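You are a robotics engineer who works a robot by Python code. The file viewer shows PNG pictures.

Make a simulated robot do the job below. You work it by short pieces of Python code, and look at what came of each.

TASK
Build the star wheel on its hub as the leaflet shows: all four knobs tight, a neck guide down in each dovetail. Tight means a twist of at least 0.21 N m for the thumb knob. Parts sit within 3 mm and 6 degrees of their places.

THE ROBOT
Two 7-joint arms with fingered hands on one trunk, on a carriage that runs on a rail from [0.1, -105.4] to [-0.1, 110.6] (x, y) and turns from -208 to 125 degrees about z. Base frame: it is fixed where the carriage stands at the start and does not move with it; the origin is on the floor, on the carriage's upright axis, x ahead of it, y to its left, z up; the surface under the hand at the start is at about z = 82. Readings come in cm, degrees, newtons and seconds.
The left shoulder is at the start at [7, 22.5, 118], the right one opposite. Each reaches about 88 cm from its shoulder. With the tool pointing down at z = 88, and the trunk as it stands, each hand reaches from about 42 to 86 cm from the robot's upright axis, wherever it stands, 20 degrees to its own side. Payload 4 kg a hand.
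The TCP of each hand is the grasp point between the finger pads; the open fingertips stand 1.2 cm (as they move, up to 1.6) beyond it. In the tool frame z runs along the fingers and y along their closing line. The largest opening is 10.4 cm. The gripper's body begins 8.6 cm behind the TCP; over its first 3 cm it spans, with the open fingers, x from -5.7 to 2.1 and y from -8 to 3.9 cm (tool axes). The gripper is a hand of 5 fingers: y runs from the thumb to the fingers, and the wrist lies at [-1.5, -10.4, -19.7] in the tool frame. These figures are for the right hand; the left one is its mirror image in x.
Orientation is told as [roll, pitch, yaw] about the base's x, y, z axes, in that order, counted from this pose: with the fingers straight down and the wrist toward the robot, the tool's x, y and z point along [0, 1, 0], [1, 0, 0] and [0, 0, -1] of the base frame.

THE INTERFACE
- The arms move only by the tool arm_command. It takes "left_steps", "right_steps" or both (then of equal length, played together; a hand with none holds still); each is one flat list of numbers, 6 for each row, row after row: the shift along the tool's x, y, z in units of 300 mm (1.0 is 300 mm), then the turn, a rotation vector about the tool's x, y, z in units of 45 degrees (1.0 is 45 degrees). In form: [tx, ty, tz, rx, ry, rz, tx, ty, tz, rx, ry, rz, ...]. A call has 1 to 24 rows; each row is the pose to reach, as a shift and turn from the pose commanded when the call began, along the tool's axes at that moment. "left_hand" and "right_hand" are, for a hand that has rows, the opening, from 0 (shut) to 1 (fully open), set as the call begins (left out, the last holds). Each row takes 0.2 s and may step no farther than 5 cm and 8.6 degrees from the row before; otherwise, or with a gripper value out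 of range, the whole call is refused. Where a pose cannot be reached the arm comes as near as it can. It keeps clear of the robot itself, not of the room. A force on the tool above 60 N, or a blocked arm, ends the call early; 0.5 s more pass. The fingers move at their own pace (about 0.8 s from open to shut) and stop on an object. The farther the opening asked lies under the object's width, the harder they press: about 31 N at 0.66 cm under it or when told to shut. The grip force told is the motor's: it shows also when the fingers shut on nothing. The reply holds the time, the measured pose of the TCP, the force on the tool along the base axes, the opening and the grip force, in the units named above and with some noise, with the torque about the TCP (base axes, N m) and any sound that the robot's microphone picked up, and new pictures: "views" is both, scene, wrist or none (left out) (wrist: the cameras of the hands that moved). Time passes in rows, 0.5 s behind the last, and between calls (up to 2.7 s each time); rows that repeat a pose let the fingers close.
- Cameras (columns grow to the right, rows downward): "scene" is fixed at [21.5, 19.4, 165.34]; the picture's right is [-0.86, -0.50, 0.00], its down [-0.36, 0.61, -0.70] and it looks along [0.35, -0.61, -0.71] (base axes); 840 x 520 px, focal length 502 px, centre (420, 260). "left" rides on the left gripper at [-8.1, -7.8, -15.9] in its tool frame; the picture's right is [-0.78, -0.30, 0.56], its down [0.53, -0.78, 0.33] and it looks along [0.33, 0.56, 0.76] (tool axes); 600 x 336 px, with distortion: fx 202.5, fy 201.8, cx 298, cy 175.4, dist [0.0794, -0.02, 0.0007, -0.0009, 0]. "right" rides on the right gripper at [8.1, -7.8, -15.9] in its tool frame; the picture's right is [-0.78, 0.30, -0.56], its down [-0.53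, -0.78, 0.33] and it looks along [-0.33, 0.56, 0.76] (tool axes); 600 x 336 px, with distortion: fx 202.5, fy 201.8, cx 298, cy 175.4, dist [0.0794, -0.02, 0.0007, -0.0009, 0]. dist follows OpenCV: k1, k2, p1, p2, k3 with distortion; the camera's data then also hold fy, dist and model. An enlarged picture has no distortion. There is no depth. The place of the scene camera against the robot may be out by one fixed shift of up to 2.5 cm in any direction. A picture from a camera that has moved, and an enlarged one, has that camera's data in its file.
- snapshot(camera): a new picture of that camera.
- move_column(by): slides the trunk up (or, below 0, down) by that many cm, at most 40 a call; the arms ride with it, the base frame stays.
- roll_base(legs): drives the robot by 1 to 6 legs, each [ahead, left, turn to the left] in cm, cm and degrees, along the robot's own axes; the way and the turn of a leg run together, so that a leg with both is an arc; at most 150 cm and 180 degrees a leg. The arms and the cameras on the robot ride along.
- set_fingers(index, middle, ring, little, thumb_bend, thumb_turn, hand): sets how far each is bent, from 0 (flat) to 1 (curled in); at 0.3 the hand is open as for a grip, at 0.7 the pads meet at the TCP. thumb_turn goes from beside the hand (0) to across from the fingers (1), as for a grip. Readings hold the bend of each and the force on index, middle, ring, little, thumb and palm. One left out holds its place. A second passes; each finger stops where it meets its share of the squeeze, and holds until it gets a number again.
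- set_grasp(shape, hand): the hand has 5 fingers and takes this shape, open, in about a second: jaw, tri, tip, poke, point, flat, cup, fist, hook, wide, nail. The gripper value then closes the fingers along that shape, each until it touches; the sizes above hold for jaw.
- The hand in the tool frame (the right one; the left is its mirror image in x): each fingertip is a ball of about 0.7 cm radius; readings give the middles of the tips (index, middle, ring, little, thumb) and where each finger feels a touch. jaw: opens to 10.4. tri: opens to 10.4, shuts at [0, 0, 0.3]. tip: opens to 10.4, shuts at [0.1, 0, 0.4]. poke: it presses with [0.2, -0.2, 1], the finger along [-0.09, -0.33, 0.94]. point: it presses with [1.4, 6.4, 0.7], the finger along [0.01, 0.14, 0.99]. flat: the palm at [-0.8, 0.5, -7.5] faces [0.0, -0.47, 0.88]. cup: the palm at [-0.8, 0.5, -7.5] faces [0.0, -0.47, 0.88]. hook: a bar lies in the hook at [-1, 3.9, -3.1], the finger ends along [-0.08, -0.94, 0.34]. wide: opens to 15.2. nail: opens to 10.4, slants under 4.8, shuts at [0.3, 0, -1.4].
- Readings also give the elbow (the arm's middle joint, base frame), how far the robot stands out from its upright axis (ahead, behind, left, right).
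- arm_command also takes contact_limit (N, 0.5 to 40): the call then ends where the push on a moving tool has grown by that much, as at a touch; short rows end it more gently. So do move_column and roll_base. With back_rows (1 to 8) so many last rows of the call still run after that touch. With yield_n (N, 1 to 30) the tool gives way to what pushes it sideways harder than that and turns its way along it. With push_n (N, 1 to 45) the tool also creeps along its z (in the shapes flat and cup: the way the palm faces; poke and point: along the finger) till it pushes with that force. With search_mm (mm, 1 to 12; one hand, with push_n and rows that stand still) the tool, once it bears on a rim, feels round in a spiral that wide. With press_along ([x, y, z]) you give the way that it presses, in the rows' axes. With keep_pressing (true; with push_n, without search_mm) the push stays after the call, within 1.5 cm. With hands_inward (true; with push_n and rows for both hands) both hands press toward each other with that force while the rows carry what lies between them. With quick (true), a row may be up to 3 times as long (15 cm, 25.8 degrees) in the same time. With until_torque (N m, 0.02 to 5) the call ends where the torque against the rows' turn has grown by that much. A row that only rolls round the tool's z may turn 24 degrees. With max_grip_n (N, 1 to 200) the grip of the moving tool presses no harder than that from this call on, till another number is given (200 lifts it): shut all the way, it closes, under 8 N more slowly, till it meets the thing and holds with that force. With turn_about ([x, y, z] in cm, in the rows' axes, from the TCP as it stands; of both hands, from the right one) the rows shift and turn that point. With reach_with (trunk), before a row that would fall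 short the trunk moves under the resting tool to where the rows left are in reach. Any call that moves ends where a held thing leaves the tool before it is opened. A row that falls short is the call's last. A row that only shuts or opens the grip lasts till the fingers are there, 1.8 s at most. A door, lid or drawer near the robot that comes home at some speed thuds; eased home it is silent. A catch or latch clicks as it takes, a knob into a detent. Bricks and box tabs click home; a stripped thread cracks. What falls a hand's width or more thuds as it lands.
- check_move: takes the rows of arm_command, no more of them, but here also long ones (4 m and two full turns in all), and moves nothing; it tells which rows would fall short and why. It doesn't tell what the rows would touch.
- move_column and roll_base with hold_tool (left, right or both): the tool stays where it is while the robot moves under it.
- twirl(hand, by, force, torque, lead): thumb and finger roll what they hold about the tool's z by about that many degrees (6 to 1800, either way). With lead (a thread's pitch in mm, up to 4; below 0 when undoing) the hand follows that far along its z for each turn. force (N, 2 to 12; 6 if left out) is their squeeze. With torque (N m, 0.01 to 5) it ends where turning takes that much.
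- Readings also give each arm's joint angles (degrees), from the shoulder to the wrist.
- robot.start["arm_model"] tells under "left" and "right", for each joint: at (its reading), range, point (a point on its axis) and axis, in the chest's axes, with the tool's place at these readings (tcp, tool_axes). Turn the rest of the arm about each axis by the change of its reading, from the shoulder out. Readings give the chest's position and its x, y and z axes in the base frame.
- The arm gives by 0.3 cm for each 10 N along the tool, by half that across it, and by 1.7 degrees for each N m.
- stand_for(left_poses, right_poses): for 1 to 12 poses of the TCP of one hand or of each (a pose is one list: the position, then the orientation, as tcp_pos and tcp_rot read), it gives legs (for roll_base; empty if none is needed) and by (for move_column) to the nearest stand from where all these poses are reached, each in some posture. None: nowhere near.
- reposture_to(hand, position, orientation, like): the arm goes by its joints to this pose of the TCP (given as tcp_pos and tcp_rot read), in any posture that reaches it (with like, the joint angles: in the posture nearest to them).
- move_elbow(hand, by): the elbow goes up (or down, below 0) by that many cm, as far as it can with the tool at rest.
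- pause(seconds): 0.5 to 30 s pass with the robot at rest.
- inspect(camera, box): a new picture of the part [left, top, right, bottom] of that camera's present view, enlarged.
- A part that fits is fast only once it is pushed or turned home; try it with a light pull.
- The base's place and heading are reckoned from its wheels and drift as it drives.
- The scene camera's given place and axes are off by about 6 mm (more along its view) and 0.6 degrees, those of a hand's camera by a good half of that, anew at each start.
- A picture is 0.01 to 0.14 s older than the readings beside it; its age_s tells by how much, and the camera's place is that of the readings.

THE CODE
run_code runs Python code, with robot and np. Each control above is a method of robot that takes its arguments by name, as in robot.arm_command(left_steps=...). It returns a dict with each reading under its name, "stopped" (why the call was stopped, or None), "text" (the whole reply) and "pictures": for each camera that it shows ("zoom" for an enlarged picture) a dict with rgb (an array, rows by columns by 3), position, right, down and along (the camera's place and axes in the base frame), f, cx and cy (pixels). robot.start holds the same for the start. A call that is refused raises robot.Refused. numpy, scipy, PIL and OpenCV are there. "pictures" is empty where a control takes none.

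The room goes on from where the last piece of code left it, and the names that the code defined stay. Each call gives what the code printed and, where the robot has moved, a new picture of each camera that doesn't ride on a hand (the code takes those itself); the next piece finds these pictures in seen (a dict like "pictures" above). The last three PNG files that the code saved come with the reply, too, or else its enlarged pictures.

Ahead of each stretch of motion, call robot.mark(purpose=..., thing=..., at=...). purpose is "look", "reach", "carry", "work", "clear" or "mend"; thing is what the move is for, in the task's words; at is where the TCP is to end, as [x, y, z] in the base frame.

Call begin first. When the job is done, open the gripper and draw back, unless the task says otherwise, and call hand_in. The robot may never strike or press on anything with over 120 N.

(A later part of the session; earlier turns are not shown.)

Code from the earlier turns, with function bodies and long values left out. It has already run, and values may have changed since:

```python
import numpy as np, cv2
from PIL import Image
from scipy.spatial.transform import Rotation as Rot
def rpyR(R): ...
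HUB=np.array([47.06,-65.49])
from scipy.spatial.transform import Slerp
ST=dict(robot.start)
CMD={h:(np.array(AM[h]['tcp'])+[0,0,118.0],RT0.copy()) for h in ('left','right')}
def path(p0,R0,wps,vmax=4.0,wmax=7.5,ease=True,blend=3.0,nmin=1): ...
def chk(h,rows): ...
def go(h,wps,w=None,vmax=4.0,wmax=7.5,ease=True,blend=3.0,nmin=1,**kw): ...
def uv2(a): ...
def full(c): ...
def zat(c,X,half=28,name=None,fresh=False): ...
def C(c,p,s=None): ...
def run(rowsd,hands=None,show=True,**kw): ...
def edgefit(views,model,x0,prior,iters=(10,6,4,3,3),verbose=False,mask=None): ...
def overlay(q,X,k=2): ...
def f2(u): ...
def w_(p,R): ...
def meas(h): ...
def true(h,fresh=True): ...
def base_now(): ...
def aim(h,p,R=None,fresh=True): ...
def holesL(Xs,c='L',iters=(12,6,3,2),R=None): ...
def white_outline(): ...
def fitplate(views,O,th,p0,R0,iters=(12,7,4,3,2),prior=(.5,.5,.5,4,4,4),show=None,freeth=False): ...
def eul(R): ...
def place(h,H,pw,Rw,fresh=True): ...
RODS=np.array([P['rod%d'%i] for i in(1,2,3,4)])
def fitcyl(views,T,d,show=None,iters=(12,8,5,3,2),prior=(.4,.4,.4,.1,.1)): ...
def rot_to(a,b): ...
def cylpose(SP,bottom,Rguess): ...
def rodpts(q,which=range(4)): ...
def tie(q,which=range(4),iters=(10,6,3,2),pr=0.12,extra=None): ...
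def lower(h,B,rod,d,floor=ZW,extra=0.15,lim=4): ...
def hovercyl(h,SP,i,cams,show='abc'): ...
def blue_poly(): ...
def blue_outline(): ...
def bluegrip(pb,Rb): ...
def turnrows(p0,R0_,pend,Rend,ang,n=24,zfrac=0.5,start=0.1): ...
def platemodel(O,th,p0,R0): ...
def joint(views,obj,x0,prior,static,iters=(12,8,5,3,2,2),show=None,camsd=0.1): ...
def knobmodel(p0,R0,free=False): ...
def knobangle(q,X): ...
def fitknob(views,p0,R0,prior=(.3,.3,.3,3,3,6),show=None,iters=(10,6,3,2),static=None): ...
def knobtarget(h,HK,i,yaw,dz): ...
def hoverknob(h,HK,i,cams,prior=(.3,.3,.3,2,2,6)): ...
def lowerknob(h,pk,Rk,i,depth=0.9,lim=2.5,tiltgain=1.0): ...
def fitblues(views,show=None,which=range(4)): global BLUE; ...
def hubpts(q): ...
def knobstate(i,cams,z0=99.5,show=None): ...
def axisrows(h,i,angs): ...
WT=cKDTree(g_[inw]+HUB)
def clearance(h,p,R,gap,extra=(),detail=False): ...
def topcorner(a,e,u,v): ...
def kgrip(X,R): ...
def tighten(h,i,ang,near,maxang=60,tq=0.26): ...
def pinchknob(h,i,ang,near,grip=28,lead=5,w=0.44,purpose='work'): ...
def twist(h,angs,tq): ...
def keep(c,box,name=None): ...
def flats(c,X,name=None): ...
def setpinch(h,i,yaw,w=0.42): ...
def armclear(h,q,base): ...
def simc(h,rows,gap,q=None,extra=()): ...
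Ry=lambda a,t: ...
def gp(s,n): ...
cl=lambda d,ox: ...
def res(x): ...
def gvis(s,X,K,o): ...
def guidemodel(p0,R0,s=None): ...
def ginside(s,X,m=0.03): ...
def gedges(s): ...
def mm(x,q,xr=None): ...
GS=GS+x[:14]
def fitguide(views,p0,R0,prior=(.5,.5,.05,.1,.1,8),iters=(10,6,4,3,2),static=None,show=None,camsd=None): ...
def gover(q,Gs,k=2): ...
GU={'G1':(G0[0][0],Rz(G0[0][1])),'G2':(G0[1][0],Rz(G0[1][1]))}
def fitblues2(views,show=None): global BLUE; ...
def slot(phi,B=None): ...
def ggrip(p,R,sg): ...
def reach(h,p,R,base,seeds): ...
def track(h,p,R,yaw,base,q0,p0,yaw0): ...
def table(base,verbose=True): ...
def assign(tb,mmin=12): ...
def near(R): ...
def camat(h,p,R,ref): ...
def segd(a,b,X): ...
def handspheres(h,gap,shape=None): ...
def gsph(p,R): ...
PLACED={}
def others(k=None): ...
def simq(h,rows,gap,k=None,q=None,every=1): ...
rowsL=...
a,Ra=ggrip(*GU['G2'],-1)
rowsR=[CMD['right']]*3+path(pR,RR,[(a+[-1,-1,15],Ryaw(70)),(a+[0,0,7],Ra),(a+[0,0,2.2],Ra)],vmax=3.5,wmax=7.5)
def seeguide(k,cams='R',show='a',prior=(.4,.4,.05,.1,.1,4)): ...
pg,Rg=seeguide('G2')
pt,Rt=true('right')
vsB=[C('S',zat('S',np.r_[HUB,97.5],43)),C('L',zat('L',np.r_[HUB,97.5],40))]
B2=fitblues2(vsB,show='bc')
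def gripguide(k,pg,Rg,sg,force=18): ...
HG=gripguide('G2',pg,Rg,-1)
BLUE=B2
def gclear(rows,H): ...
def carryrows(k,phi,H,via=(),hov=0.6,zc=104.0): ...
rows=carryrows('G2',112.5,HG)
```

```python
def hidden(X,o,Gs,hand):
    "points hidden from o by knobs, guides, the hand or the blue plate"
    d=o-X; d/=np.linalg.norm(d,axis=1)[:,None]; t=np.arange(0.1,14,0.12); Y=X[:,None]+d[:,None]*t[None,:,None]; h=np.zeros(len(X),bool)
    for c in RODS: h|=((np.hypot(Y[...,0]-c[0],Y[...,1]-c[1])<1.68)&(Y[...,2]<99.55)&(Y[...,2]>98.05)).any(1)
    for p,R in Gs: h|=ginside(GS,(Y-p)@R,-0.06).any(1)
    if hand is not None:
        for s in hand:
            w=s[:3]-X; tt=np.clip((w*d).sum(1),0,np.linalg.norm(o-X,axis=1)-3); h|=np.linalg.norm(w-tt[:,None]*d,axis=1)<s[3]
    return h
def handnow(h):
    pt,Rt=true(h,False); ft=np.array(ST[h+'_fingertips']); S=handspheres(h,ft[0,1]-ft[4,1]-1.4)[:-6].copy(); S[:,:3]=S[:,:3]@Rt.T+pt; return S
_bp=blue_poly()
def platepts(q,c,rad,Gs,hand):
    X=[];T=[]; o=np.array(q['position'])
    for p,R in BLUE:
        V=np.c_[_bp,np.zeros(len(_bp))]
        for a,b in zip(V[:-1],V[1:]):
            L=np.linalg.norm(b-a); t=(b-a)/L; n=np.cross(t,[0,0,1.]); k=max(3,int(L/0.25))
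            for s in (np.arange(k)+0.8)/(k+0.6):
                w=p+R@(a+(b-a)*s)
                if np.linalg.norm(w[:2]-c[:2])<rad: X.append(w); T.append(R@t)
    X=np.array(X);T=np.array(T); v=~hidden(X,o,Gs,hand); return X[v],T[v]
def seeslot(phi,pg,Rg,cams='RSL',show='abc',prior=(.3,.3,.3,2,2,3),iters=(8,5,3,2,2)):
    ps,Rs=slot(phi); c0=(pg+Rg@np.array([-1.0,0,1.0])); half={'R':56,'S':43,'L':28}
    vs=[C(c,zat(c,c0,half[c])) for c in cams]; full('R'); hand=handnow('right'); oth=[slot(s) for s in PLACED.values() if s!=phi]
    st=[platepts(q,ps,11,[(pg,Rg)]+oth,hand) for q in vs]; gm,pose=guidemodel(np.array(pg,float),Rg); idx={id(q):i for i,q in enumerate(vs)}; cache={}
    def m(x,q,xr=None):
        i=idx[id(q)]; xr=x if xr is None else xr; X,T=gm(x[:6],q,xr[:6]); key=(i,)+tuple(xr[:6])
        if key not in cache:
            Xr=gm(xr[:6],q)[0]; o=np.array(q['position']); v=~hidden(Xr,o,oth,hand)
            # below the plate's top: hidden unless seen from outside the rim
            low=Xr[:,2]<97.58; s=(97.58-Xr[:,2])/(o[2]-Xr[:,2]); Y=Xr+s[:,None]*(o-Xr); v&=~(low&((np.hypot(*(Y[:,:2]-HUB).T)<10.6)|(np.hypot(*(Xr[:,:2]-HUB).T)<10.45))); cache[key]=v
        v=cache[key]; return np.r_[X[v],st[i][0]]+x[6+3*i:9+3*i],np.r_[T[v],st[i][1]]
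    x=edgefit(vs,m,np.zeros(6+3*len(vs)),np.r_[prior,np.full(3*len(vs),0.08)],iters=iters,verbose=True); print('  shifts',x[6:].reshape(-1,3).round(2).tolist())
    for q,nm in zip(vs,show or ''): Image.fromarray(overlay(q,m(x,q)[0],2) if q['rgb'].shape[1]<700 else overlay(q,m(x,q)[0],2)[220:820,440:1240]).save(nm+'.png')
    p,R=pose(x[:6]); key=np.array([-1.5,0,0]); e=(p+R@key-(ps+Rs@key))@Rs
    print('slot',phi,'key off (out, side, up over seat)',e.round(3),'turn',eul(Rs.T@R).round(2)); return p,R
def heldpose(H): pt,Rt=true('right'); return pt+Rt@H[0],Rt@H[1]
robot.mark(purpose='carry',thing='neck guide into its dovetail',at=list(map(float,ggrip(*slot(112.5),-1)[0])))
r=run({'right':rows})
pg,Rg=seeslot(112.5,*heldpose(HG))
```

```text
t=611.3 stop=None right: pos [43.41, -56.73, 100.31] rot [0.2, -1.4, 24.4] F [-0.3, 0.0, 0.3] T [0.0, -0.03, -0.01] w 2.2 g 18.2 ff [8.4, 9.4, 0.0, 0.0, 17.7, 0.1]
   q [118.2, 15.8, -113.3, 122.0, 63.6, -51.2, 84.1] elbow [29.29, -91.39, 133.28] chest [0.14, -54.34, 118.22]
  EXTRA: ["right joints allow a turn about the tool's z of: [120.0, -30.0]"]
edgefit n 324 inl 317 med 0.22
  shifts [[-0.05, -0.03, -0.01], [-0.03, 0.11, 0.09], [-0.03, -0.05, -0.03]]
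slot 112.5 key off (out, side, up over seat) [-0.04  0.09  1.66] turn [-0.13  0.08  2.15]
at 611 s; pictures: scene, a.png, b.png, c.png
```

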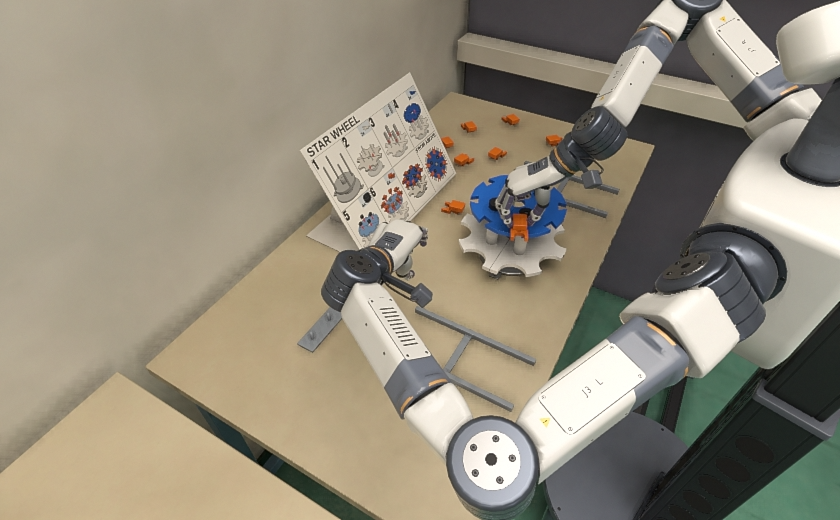

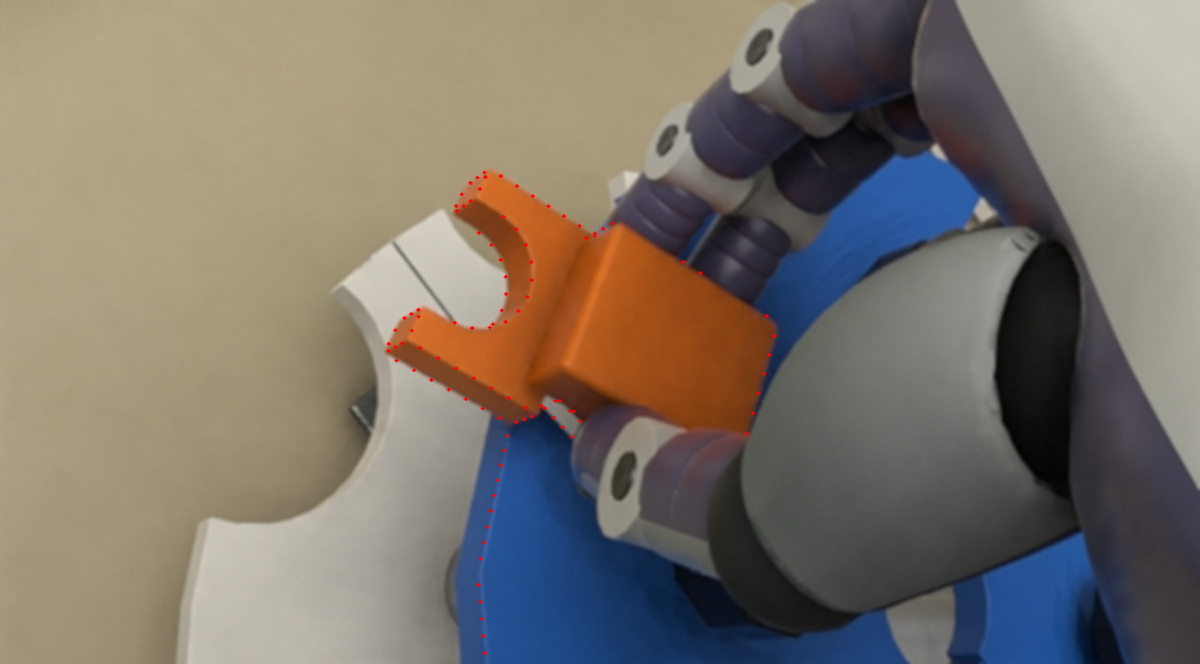

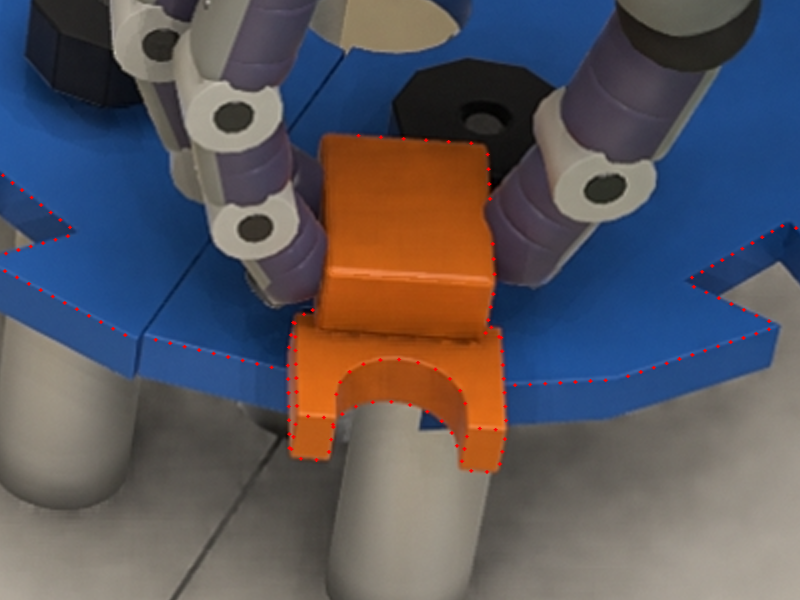

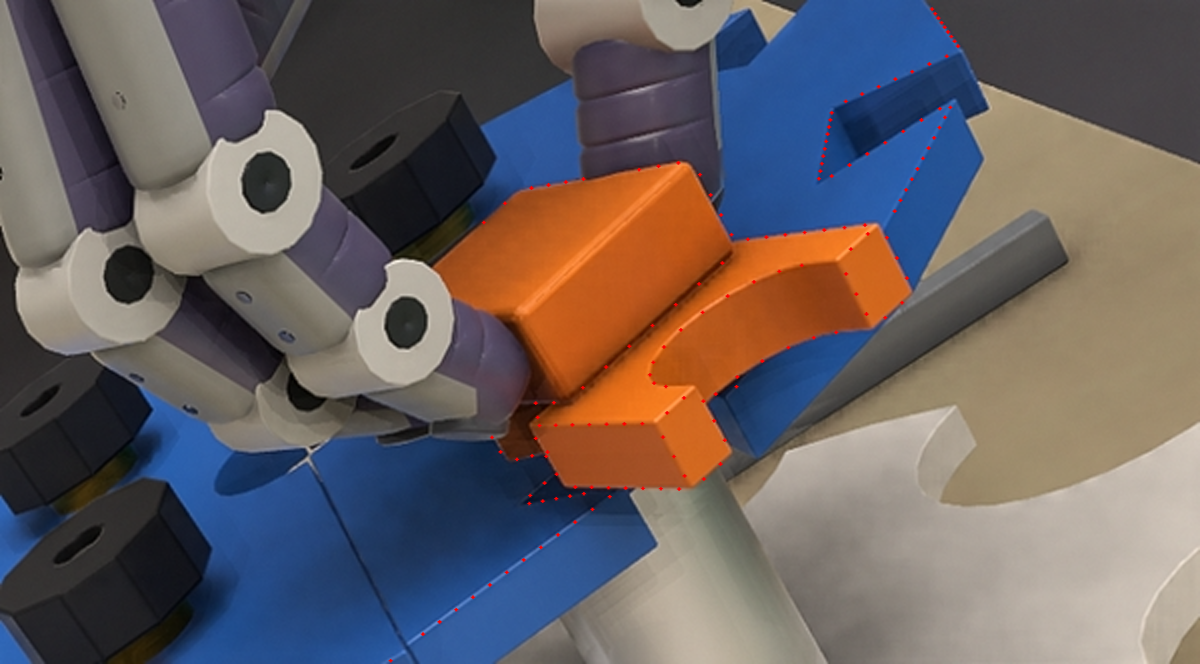

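```python
def fixpose(phi,pg,Rg,up):
    "commanded pose that puts the guide 'up' cm over its seat"
    ps,Rs=slot(phi); p0,R0_=CMD['right']; dR=Rs@Rg.T; key=np.array([-1.5,0,0]); K=pg+Rg@key; off=true('right')[0]-K
    return p0+(ps+Rs@key+[0,0,up]-K)+(dR@off-off),dR@R0_
def relpose(pg,Rg): pt,Rt=true('right'); return (pg-pt)@Rt,Rt.T@Rg
tg=fixpose(112.5,pg,Rg,1.25); r=go('right',[tg],vmax=0.3,wmax=1.5,ease=False,nmin=2)
ps,Rs=slot(112.5); pg,Rg=seeslot(112.5,ps+[0,0,1.25],Rs)
```

```text
t=612.0 stop=None right: pos [43.62, -56.87, 99.77] rot [0.4, -1.4, 22.2] F [-0.1, -0.7, -0.2] T [0.01, -0.01, 0.01] w 2.2 g 18.5 ff [8.3, 9.4, 0.1, 0.0, 17.8, 0.0]
   q [117.5, 15.1, -113.3, 121.9, 62.5, -52.8, 86.9] elbow [29.81, -91.01, 132.92] chest [0.14, -54.34, 118.21]
  EXTRA: ["right joints allow a turn about the tool's z of: [120.0, -30.0]"]
edgefit n 310 inl 303 med 0.21
  shifts [[0.03, -0.02, -0.02], [-0.05, 0.17, 0.15], [-0.03, -0.01, -0.01]]
slot 112.5 key off (out, side, up over seat) [-0.12 -0.05  1.2 ] turn [-0.19  0.09 -0.07]
at 612 s; pictures: scene, a.png, b.png, c.png
```

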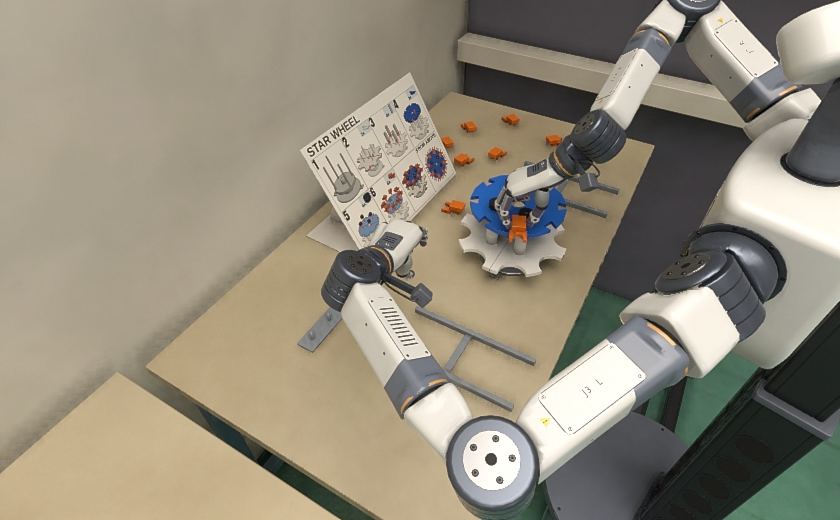

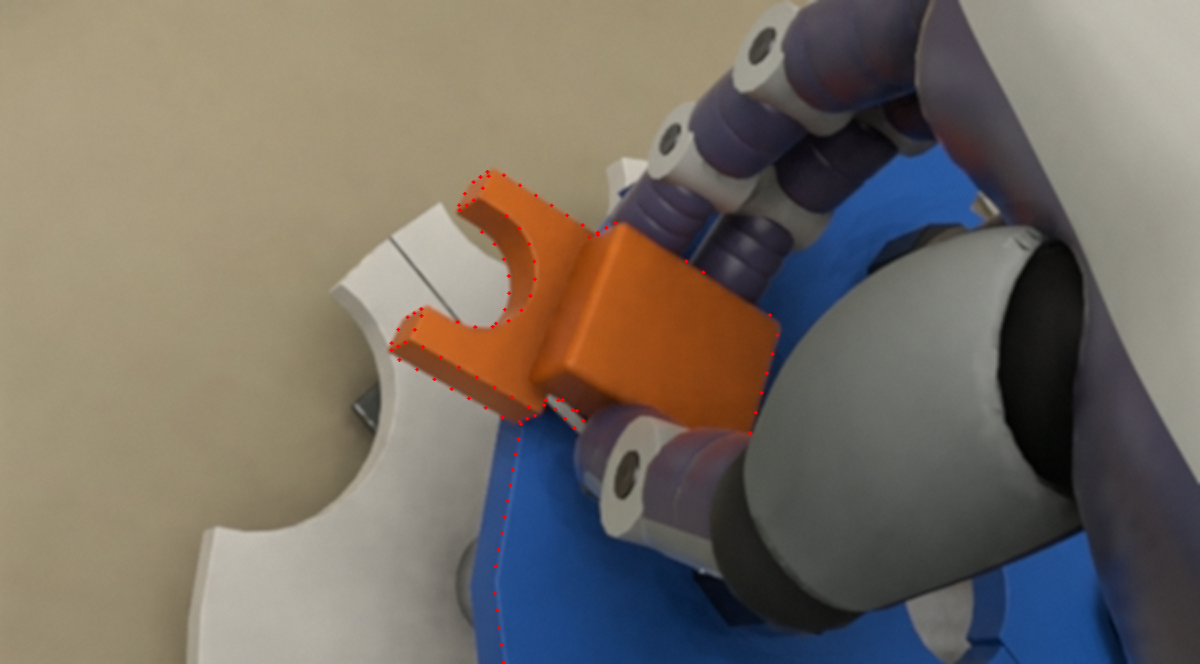

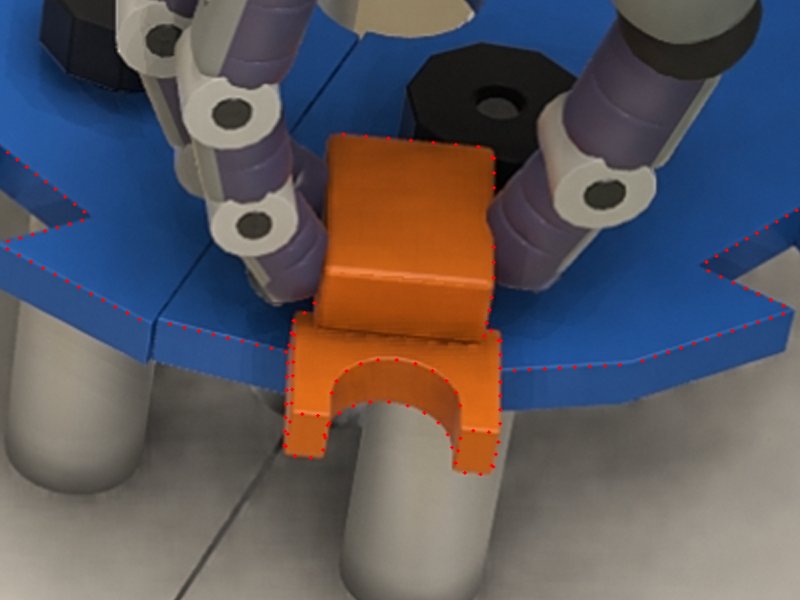

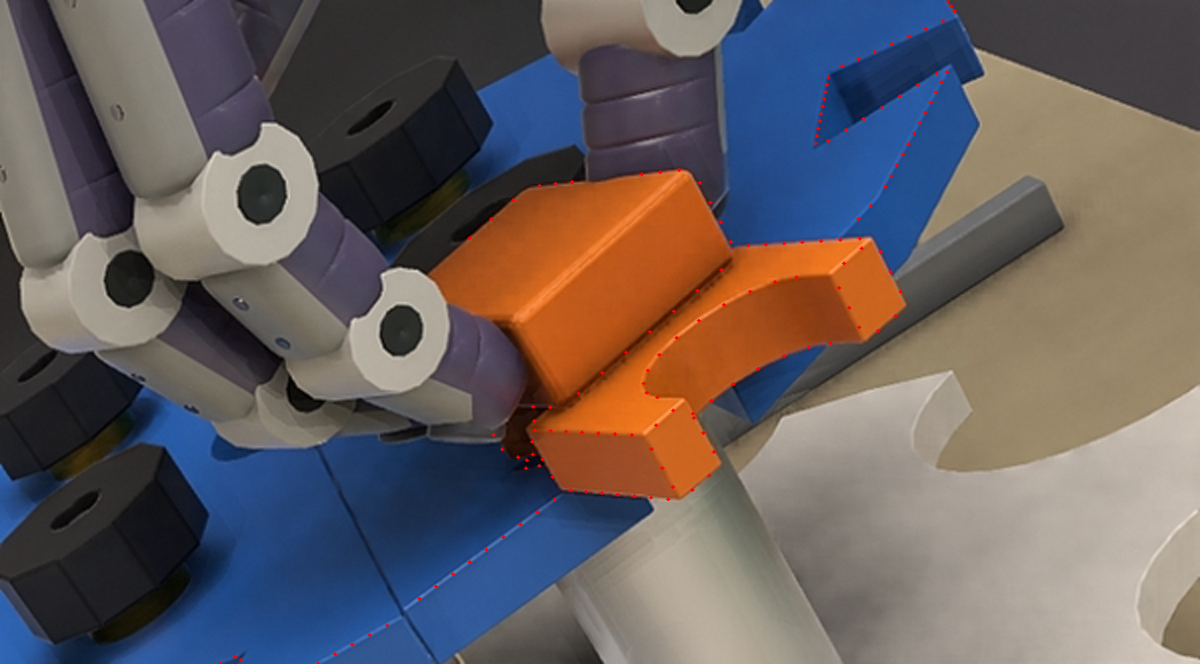

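```python
pg,Rg=seeslot(112.5,pg,Rg,show=None,iters=(3,2,2))
def sink(phi,pg,Rg,out=0.02,lim=3.0,extra=0.2,gain=1.0):
    ps,Rs=slot(phi); key=np.array([-1.5,0,0]); up=(pg+Rg@key-ps-Rs@key)[2]; u1=max(min(up,1.3),min(up,1.18))
    p1,R1=fixpose(phi,pg,Rg,u1); p1=p1+uv2(phi)*out; p0=CMD['right'][0]; p1[:2]=p0[:2]+gain*(p1[:2]-p0[:2])
    rows=[(p1,R1)]+[(p1-[0,0,d],R1) for d in np.r_[0.04,0.12,np.arange(0.24,u1+extra+0.01,0.15)]]
    return run({'right':rows},contact_limit=lim)
HG=relpose(pg,Rg)
r=sink(112.5,pg,Rg)
pg,Rg=seeslot(112.5,*heldpose(HG))
```

```text
edgefit n 308 inl 303 med 0.24
  shifts [[0.04, -0.02, -0.02], [-0.02, 0.07, 0.06], [-0.03, -0.03, -0.02]]
slot 112.5 key off (out, side, up over seat) [-0.11 -0.05  1.21] turn [-0.22  0.13 -0.  ]
t=615.0 stop=stopped in row 11 (right hand): the force on the tool changed by as much as was asked; the commanded pose now lies on the row's line, as far along as the tool got right: pos [43.51, -56.72, 98.75] rot [0.4, -1.5, 22.2] F [0.3, 0.7, 0.8] T [0.03, 0.01, 0.02] w 1.93 g 17.9 ff [7.3, 7.9, 0.0, 0.0, 15.3, 0.0]
   q [115.9, 14.7, -113.9, 122.1, 60.1, -53.2, 88.2] elbow [30.25, -90.74, 131.83] chest [0.11, -54.35, 118.21]
  EXTRA: ["right joints allow a turn about the tool's z of: [120.0, -30.0]", "stopped in row 11 (right hand): the force on the tool changed by as much as was asked; the commanded pose now lies on the row's line, as far along as the tool got"]
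edgefit n 311 inl 308 med 0.2
  shifts [[-0.06, 0.11, -0.04], [-0.08, 0.22, 0.18], [-0.03, 0.01, -0.01]]
slot 112.5 key off (out, side, up over seat) [0.03 0.04 0.18] turn [3.1  0.29 0.37]
at 615 s; pictures: scene, a.png, b.png, c.png
```

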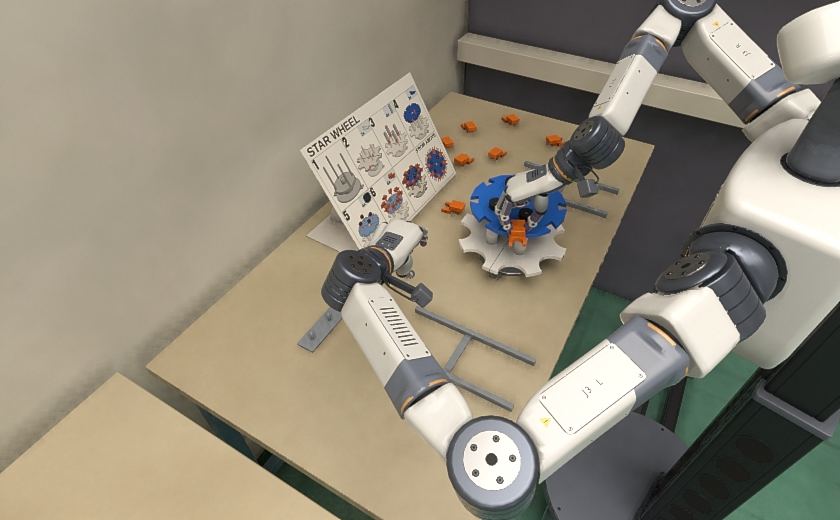

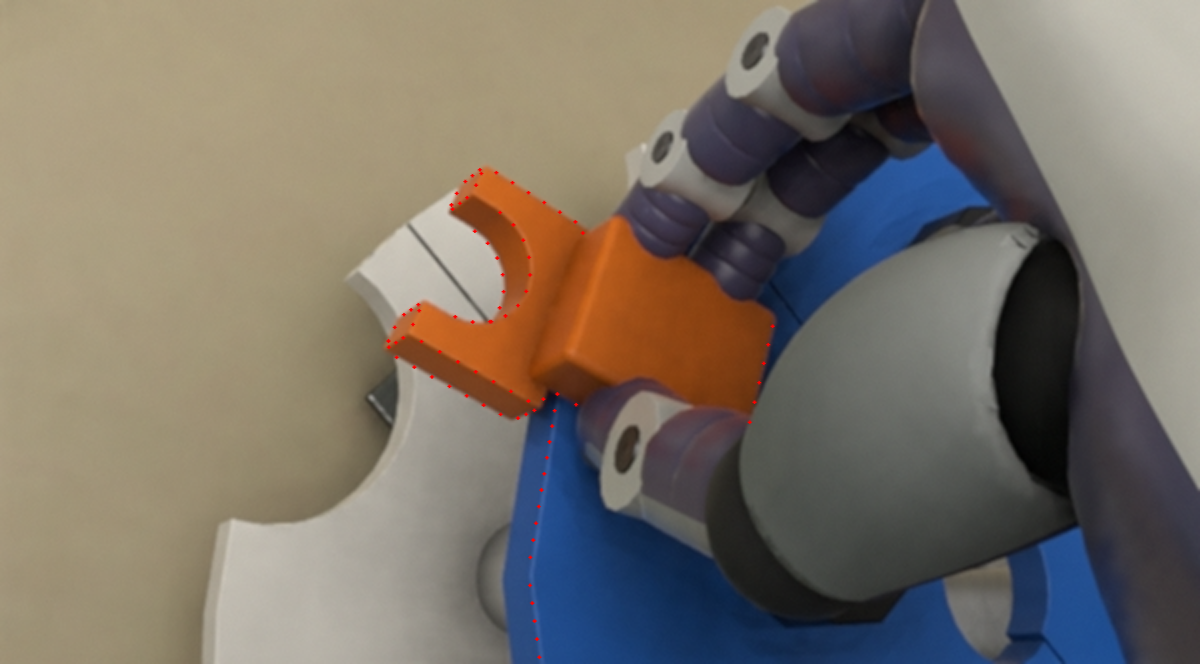

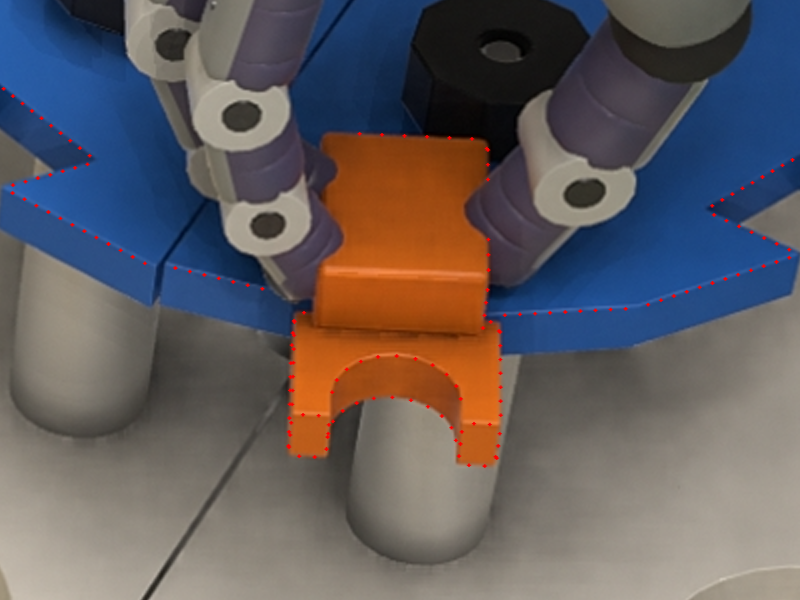

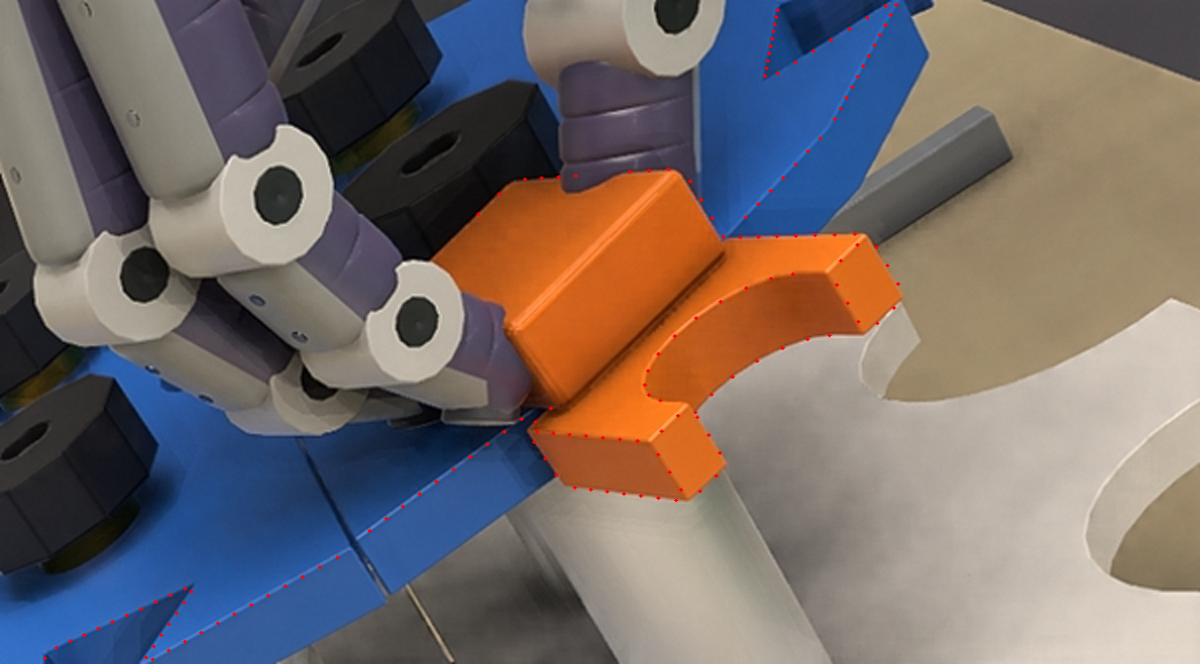

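```python
print(ST['right_fingertips'],ST['right_touch'])
robot.mark(purpose='clear',thing='neck guide: let go',at=list(map(float,CMD['right'][0]+[0,0,0.3])))
p0,R0_=CMD['right']; r=run({'right':[(p0+[0,0,0.05],R0_),(p0+[0,0,0.15],R0_),(p0+[0,0,0.3],R0_)]},{'right':0.39})
ps,Rs=slot(112.5); pg,Rg=seeslot(112.5,ps+[0,0,0.05],Rs)
```

```text
[[0.85, 1.73, 0.35], [-0.88, 1.74, 0.41], [-2.51, -0.33, -6.52], [-3.59, -0.66, -7.09], [-0.05, -1.43, 0.17]] [[0.82, 1.68, 0.33], [-0.66, 1.5, 0.85], None, None, [0.02, -1.17, 0.23]]
t=616.8 stop=None right: pos [43.39, -56.75, 99.01] rot [0.4, -1.4, 22.2] F [0.3, -0.3, -0.4] T [0.0, -0.01, 0.0] w 3.98 g 0.0 ff [0.0, 0.1, 0.0, 0.1, 0.1, 0.0]
   q [116.2, 14.7, -113.6, 122.1, 60.7, -53.3, 87.9] elbow [30.41, -91.15, 132.18] chest [0.12, -54.35, 118.21]
  EXTRA: ["right joints allow a turn about the tool's z of: [120.0, -30.0]"]
edgefit n 311 inl 300 med 0.2
  shifts [[-0.01, 0.12, -0.12], [-0.07, 0.2, 0.18], [-0.04, 0.0, -0.01]]
slot 112.5 key off (out, side, up over seat) [ 0.04 -0.02  0.12] turn [-0.21  0.16  0.4 ]
at 617 s; pictures: scene, a.png, b.png, c.png
```

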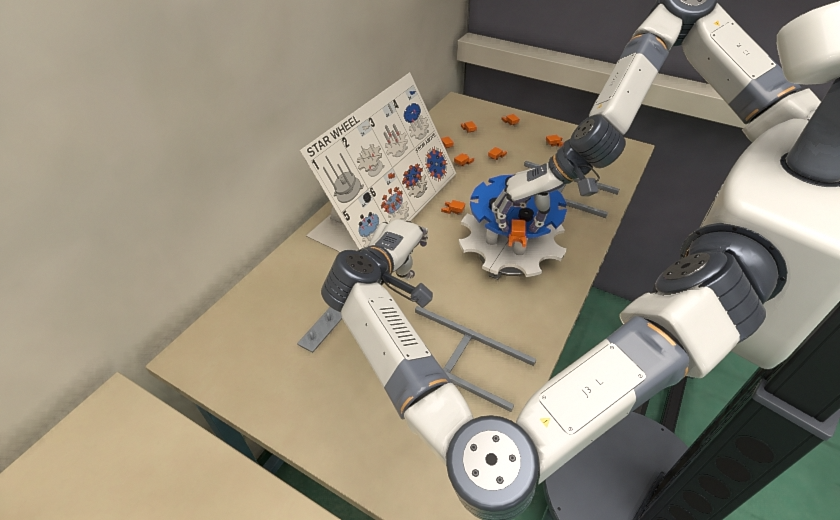

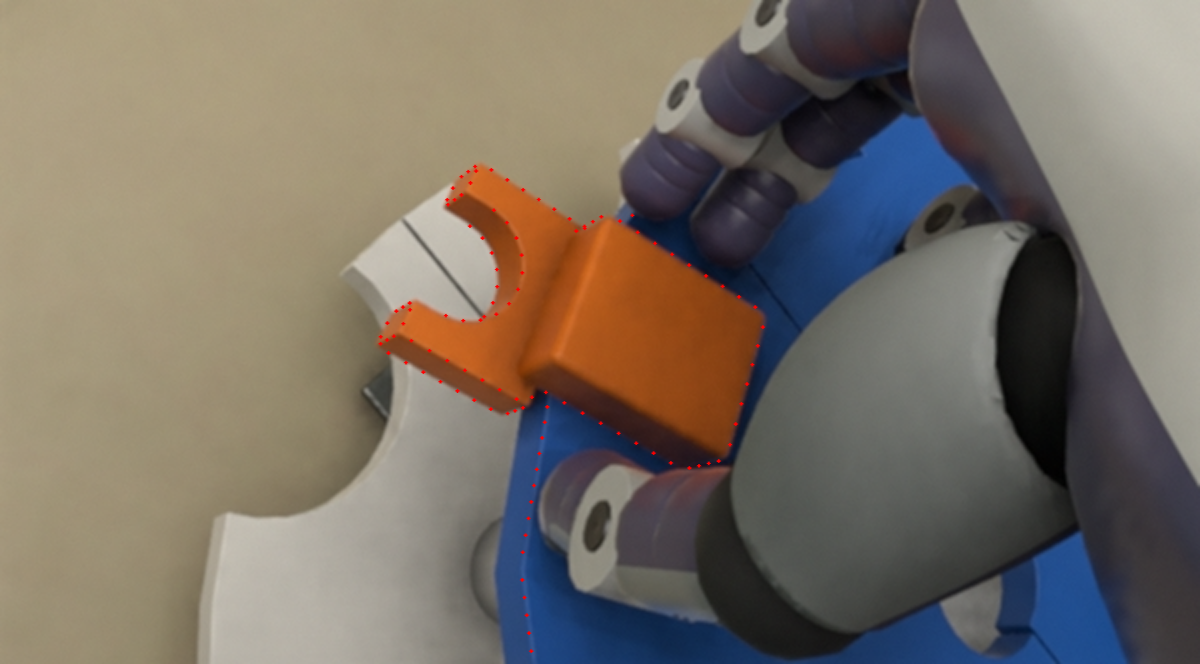

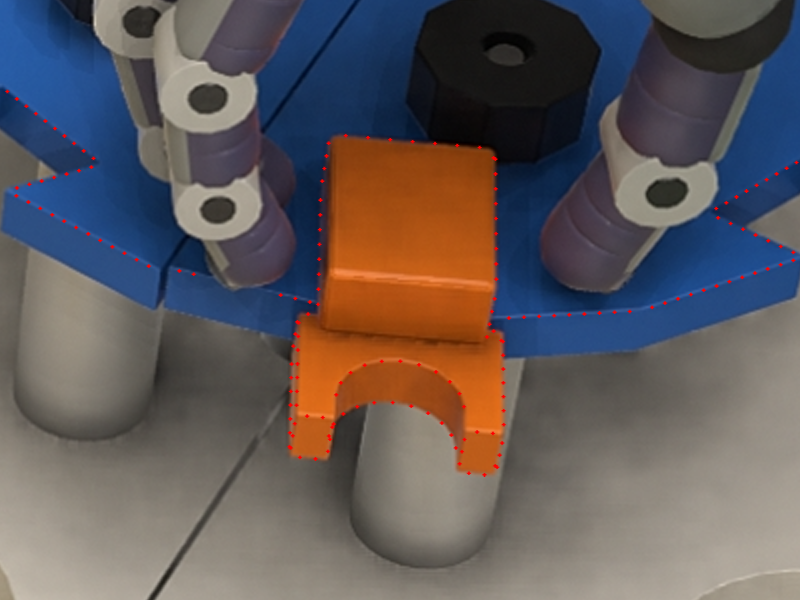

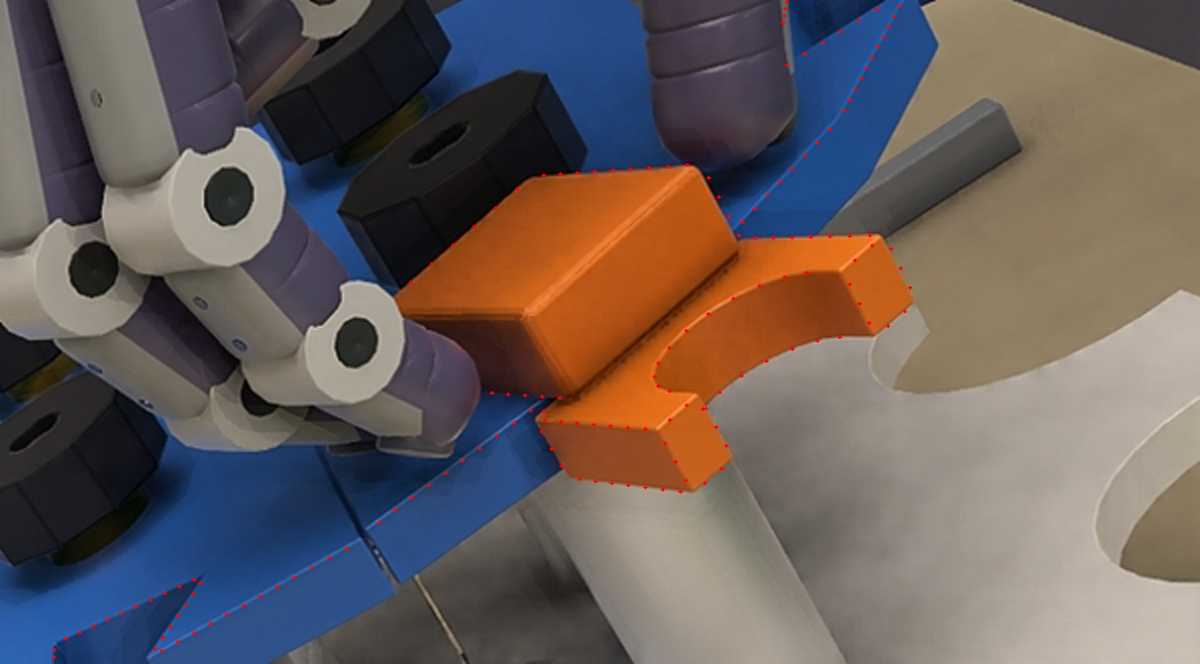

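```python
PLACED['G2']=112.5; SEAT=0.11
def reachrows(k,sg,via=(),zc=103.0,lift=3.2):
    a,Ra=ggrip(*GU[k],sg); p0,R0_=CMD['right']; sl=Slerp([0,1],Rot.from_matrix([R0_,Ra])); f=lambda s:sl(s).as_matrix()
    d=a-p0; d[2]=0; L=np.linalg.norm(d); d/=L
    s=next(s for s in np.arange(0,L,0.5)[::-1] if np.linalg.norm((p0+d*s)[:2]-HUB)<16.5)
    wps=[(p0+[0,0,lift],R0_),(np.r_[(p0+d*s)[:2],zc],f(min(0.85,max(0.45,s/L+0.1))))]+[(np.array(v,float),f(t)) for v,t in via]+[(a+[0,0,7],Ra),(a+[0,0,2.2],Ra)]
    rows=path(p0,R0_,wps,vmax=4.0,wmax=7.5,blend=2.2)
    simq('right',rows+[(a,Ra)],4.0,k); print(chk('right',rows+[(a,Ra)]).split('\n')[0]); return rows,a
rows,a=reachrows('G4',1)
print([min(clearance('right',p,R,4.0,others('G4'),detail=True).values()) for p,R in rows])
```

```text
right 19 rows; min {'white': (11.3, 0), 'blue': (1.9, 0), 'knobs': (1.8, 2), 'table': (1.1, 18), 'leaf': (12.6, 13), 'extra': (1.3, 0), 'arm': (14.5, 0), 'wall': (30.9, 10), '-e': (-0.01, 2), 'lim': (23, 0)} q [ 64.  34. -62.  55.  55. -52.  18.]
every row is in reach
[1.3, 2.1, 1.8, 1.9, 2.3, 2.3, 3.3, 4.8, 6.5, 8.6, 11.2, 13.6, 12.8, 10.6, 9.0, 7.7, 4.8, 3.3]
at 617 s; pictures: scene
```

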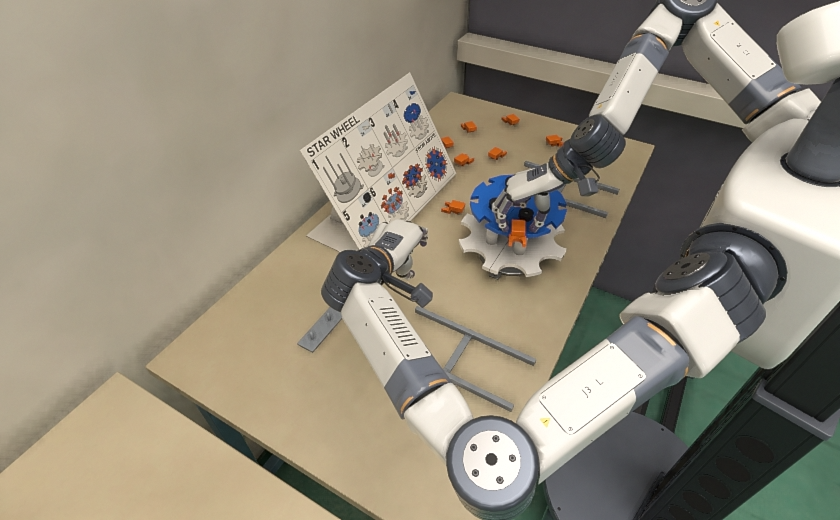

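```python
robot.mark(purpose='reach',thing='second neck guide',at=list(map(float,a)))
r=run({'right':rows})
pg,Rg=seeguide('G4'); pt,Rt=true('right'); print(pt,rpyR(Rt),'err',ggrip(pg,Rg,1)[0]-pt)
Image.fromarray(full('R')['rgb']).save('b.png')
```

```text
t=620.7 stop=None right: pos [66.72, -101.09, 86.43] rot [-0.1, -0.2, -9.1] F [-0.3, 0.3, 0.3] T [-0.01, 0.01, 0.03] w 3.98 g 0.1 ff [0.1, 0.0, 0.0, 0.0, 0.0, 0.0]
   q [91.3, 35.2, -118.3, 56.7, 90.5, -32.6, 25.7] elbow [26.33, -101.69, 117.88] chest [0.1, -54.3, 118.09]
  EXTRA: ["right joints allow a turn about the tool's z of: [80.0, -40.0]"]
edgefit n 36 inl 34 med 0.15
  shifts [[-0.0, 0.0, 0.0]]
G4 [  66.11 -102.     82.06] [  0.01   0.   -99.42] moved [-0.2   0.13  0.01]
[  66.59 -101.05   86.68] [-0.01 -0.32 -9.22] err [-0.12  0.66 -2.38]
at 621 s; pictures: scene, a.png, b.png
```

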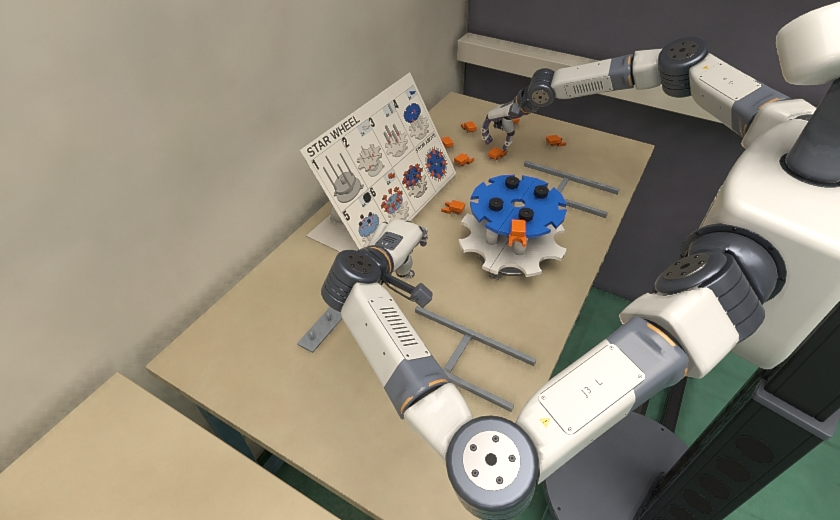

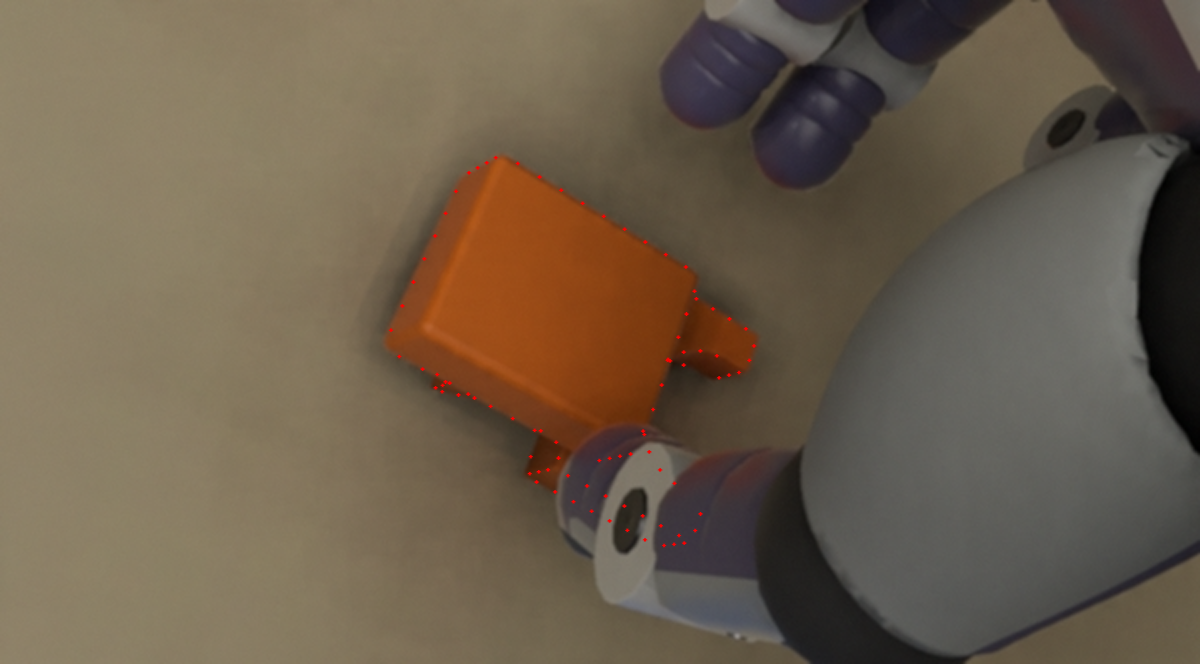

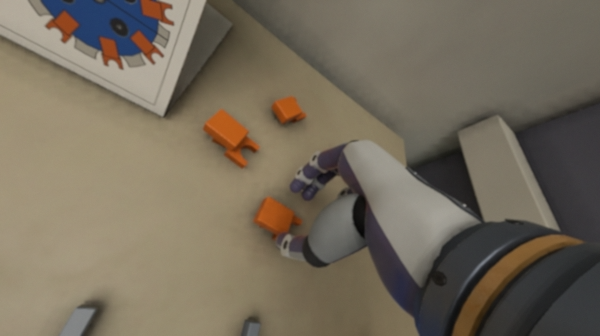

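```python
for k in('G3','G5'): GU[k]=seeguide(k,show=None,prior=(.4,.4,.02,.1,.1,4))
def aim2(h,p,R,g=0.55):
    pt,Rt=true(h); pc,Rc=CMD[h]; return np.array(p)+g*(pc-pt), R@Rt.T@Rc
def gripguide(k,pg,Rg,sg,force=16):
    tg=aim2('right',*ggrip(pg,Rg,sg)); r=go('right',[tg],vmax=1.1)
    pt,Rt=true('right'); print('grip err in tool',(ggrip(pg,Rg,sg)[0]-pt)@Rt)
    r=run({'right':[CMD['right']]},{'right':0.0},max_grip_n=force); ft=ST['right_fingertips']; print(ft[0],ft[1],ft[4])
    pt,Rt=true('right'); vs=[C('R',zat('R',pg+Rg@np.array([-0.8,0,1.2]),44))]
    p2,R2=fitguide(vs,pg,Rg,prior=(.3,.3,.1,1,1,4),iters=(8,5,3,2),show='a'); H=((p2-pt)@Rt,Rt.T@R2); print(p2,eul(R2),'in tool',H[0]); return H
HG=gripguide('G4',pg,Rg,1)
rows=carryrows('G4',-157.5,HG)
```

```text
edgefit n 72 inl 72 med 0.2
  shifts [[-0.0, 0.0, 0.0]]
G3 [ 73.03 -94.11  82.21] [   0.01   -0.02 -105.27] moved [-0.27  0.19  0.16]
edgefit n 48 inl 48 med 0.22
  shifts [[0.0, 0.0, 0.0]]
G5 [ 83.05 -99.43  82.06] [ -0.01  -0.02 -36.34] moved [0.03 0.46 0.  ]
t=622.1 stop=None right: pos [66.82, -100.64, 84.32] rot [-0.1, -0.3, -9.7] F [0.6, -0.7, -0.1] T [-0.01, -0.03, -0.01] w 3.98 g 0.2 ff [0.0, 0.0, 0.0, 0.1, 0.0, 0.0]
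   q [88.9, 34.0, -118.7, 55.6, 88.3, -30.7, 28.4] elbow [26.67, -101.35, 116.7] chest [0.09, -54.3, 118.09]
  EXTRA: ["right joints allow a turn about the tool's z of: [80.0, 0.0]"]
grip err in tool [-0.05 -0.2  -0.05]
t=623.2 stop=None right: pos [66.82, -100.65, 84.3] rot [-0.1, -0.3, -9.7] F [-0.5, -0.2, 0.6] T [0.01, 0.0, -0.04] w 2.24 g 16.4 ff [7.7, 7.6, 0.0, 0.0, 15.2, 0.0]
   q [88.9, 34.0, -118.7, 55.6, 88.3, -30.7, 28.4] elbow [26.67, -101.35, 116.7] chest [0.1, -54.31, 118.09]
  EXTRA: ["right joints allow a turn about the tool's z of: [80.0, 0.0]"]
  !! off right [ 0.25 -0.54  0.11]
[0.94, 1.78, 0.41] [-0.9, 1.87, 0.45] [0.08, -1.89, 0.27]
edgefit n 15 inl 15 med 0.2
  shifts [[-0.0, 0.0, 0.0]]
[  66.01 -101.72   82.32] [  -5.04   -1.07 -101.39] in tool [-1.42 -0.45  1.9 ]
right 18 rows; min {'white': (10.8, 17), 'blue': (1.4, 17), 'knobs': (1.7, 17), 'table': (2.4, 0), 'leaf': (13.1, 0), 'extra': (4.5, 0), 'arm': (13.8, 17), 'wall': (30.3, 5), '-e': (-0.01, 3), 'lim': (4, 11)} q [ 119.    7. -112.  122.   93. -100.  162.]
guide [24.9, 24.7, 23.2, 20.8, 18.7, 16.3, 13.5, 11.1, 9.3, 7.5, 5.6, 4.2, 3.4, 2.5, 2.8, 2.0, 0.9, 0.6]
every row is in reach
at 623 s; pictures: scene, a.png
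```

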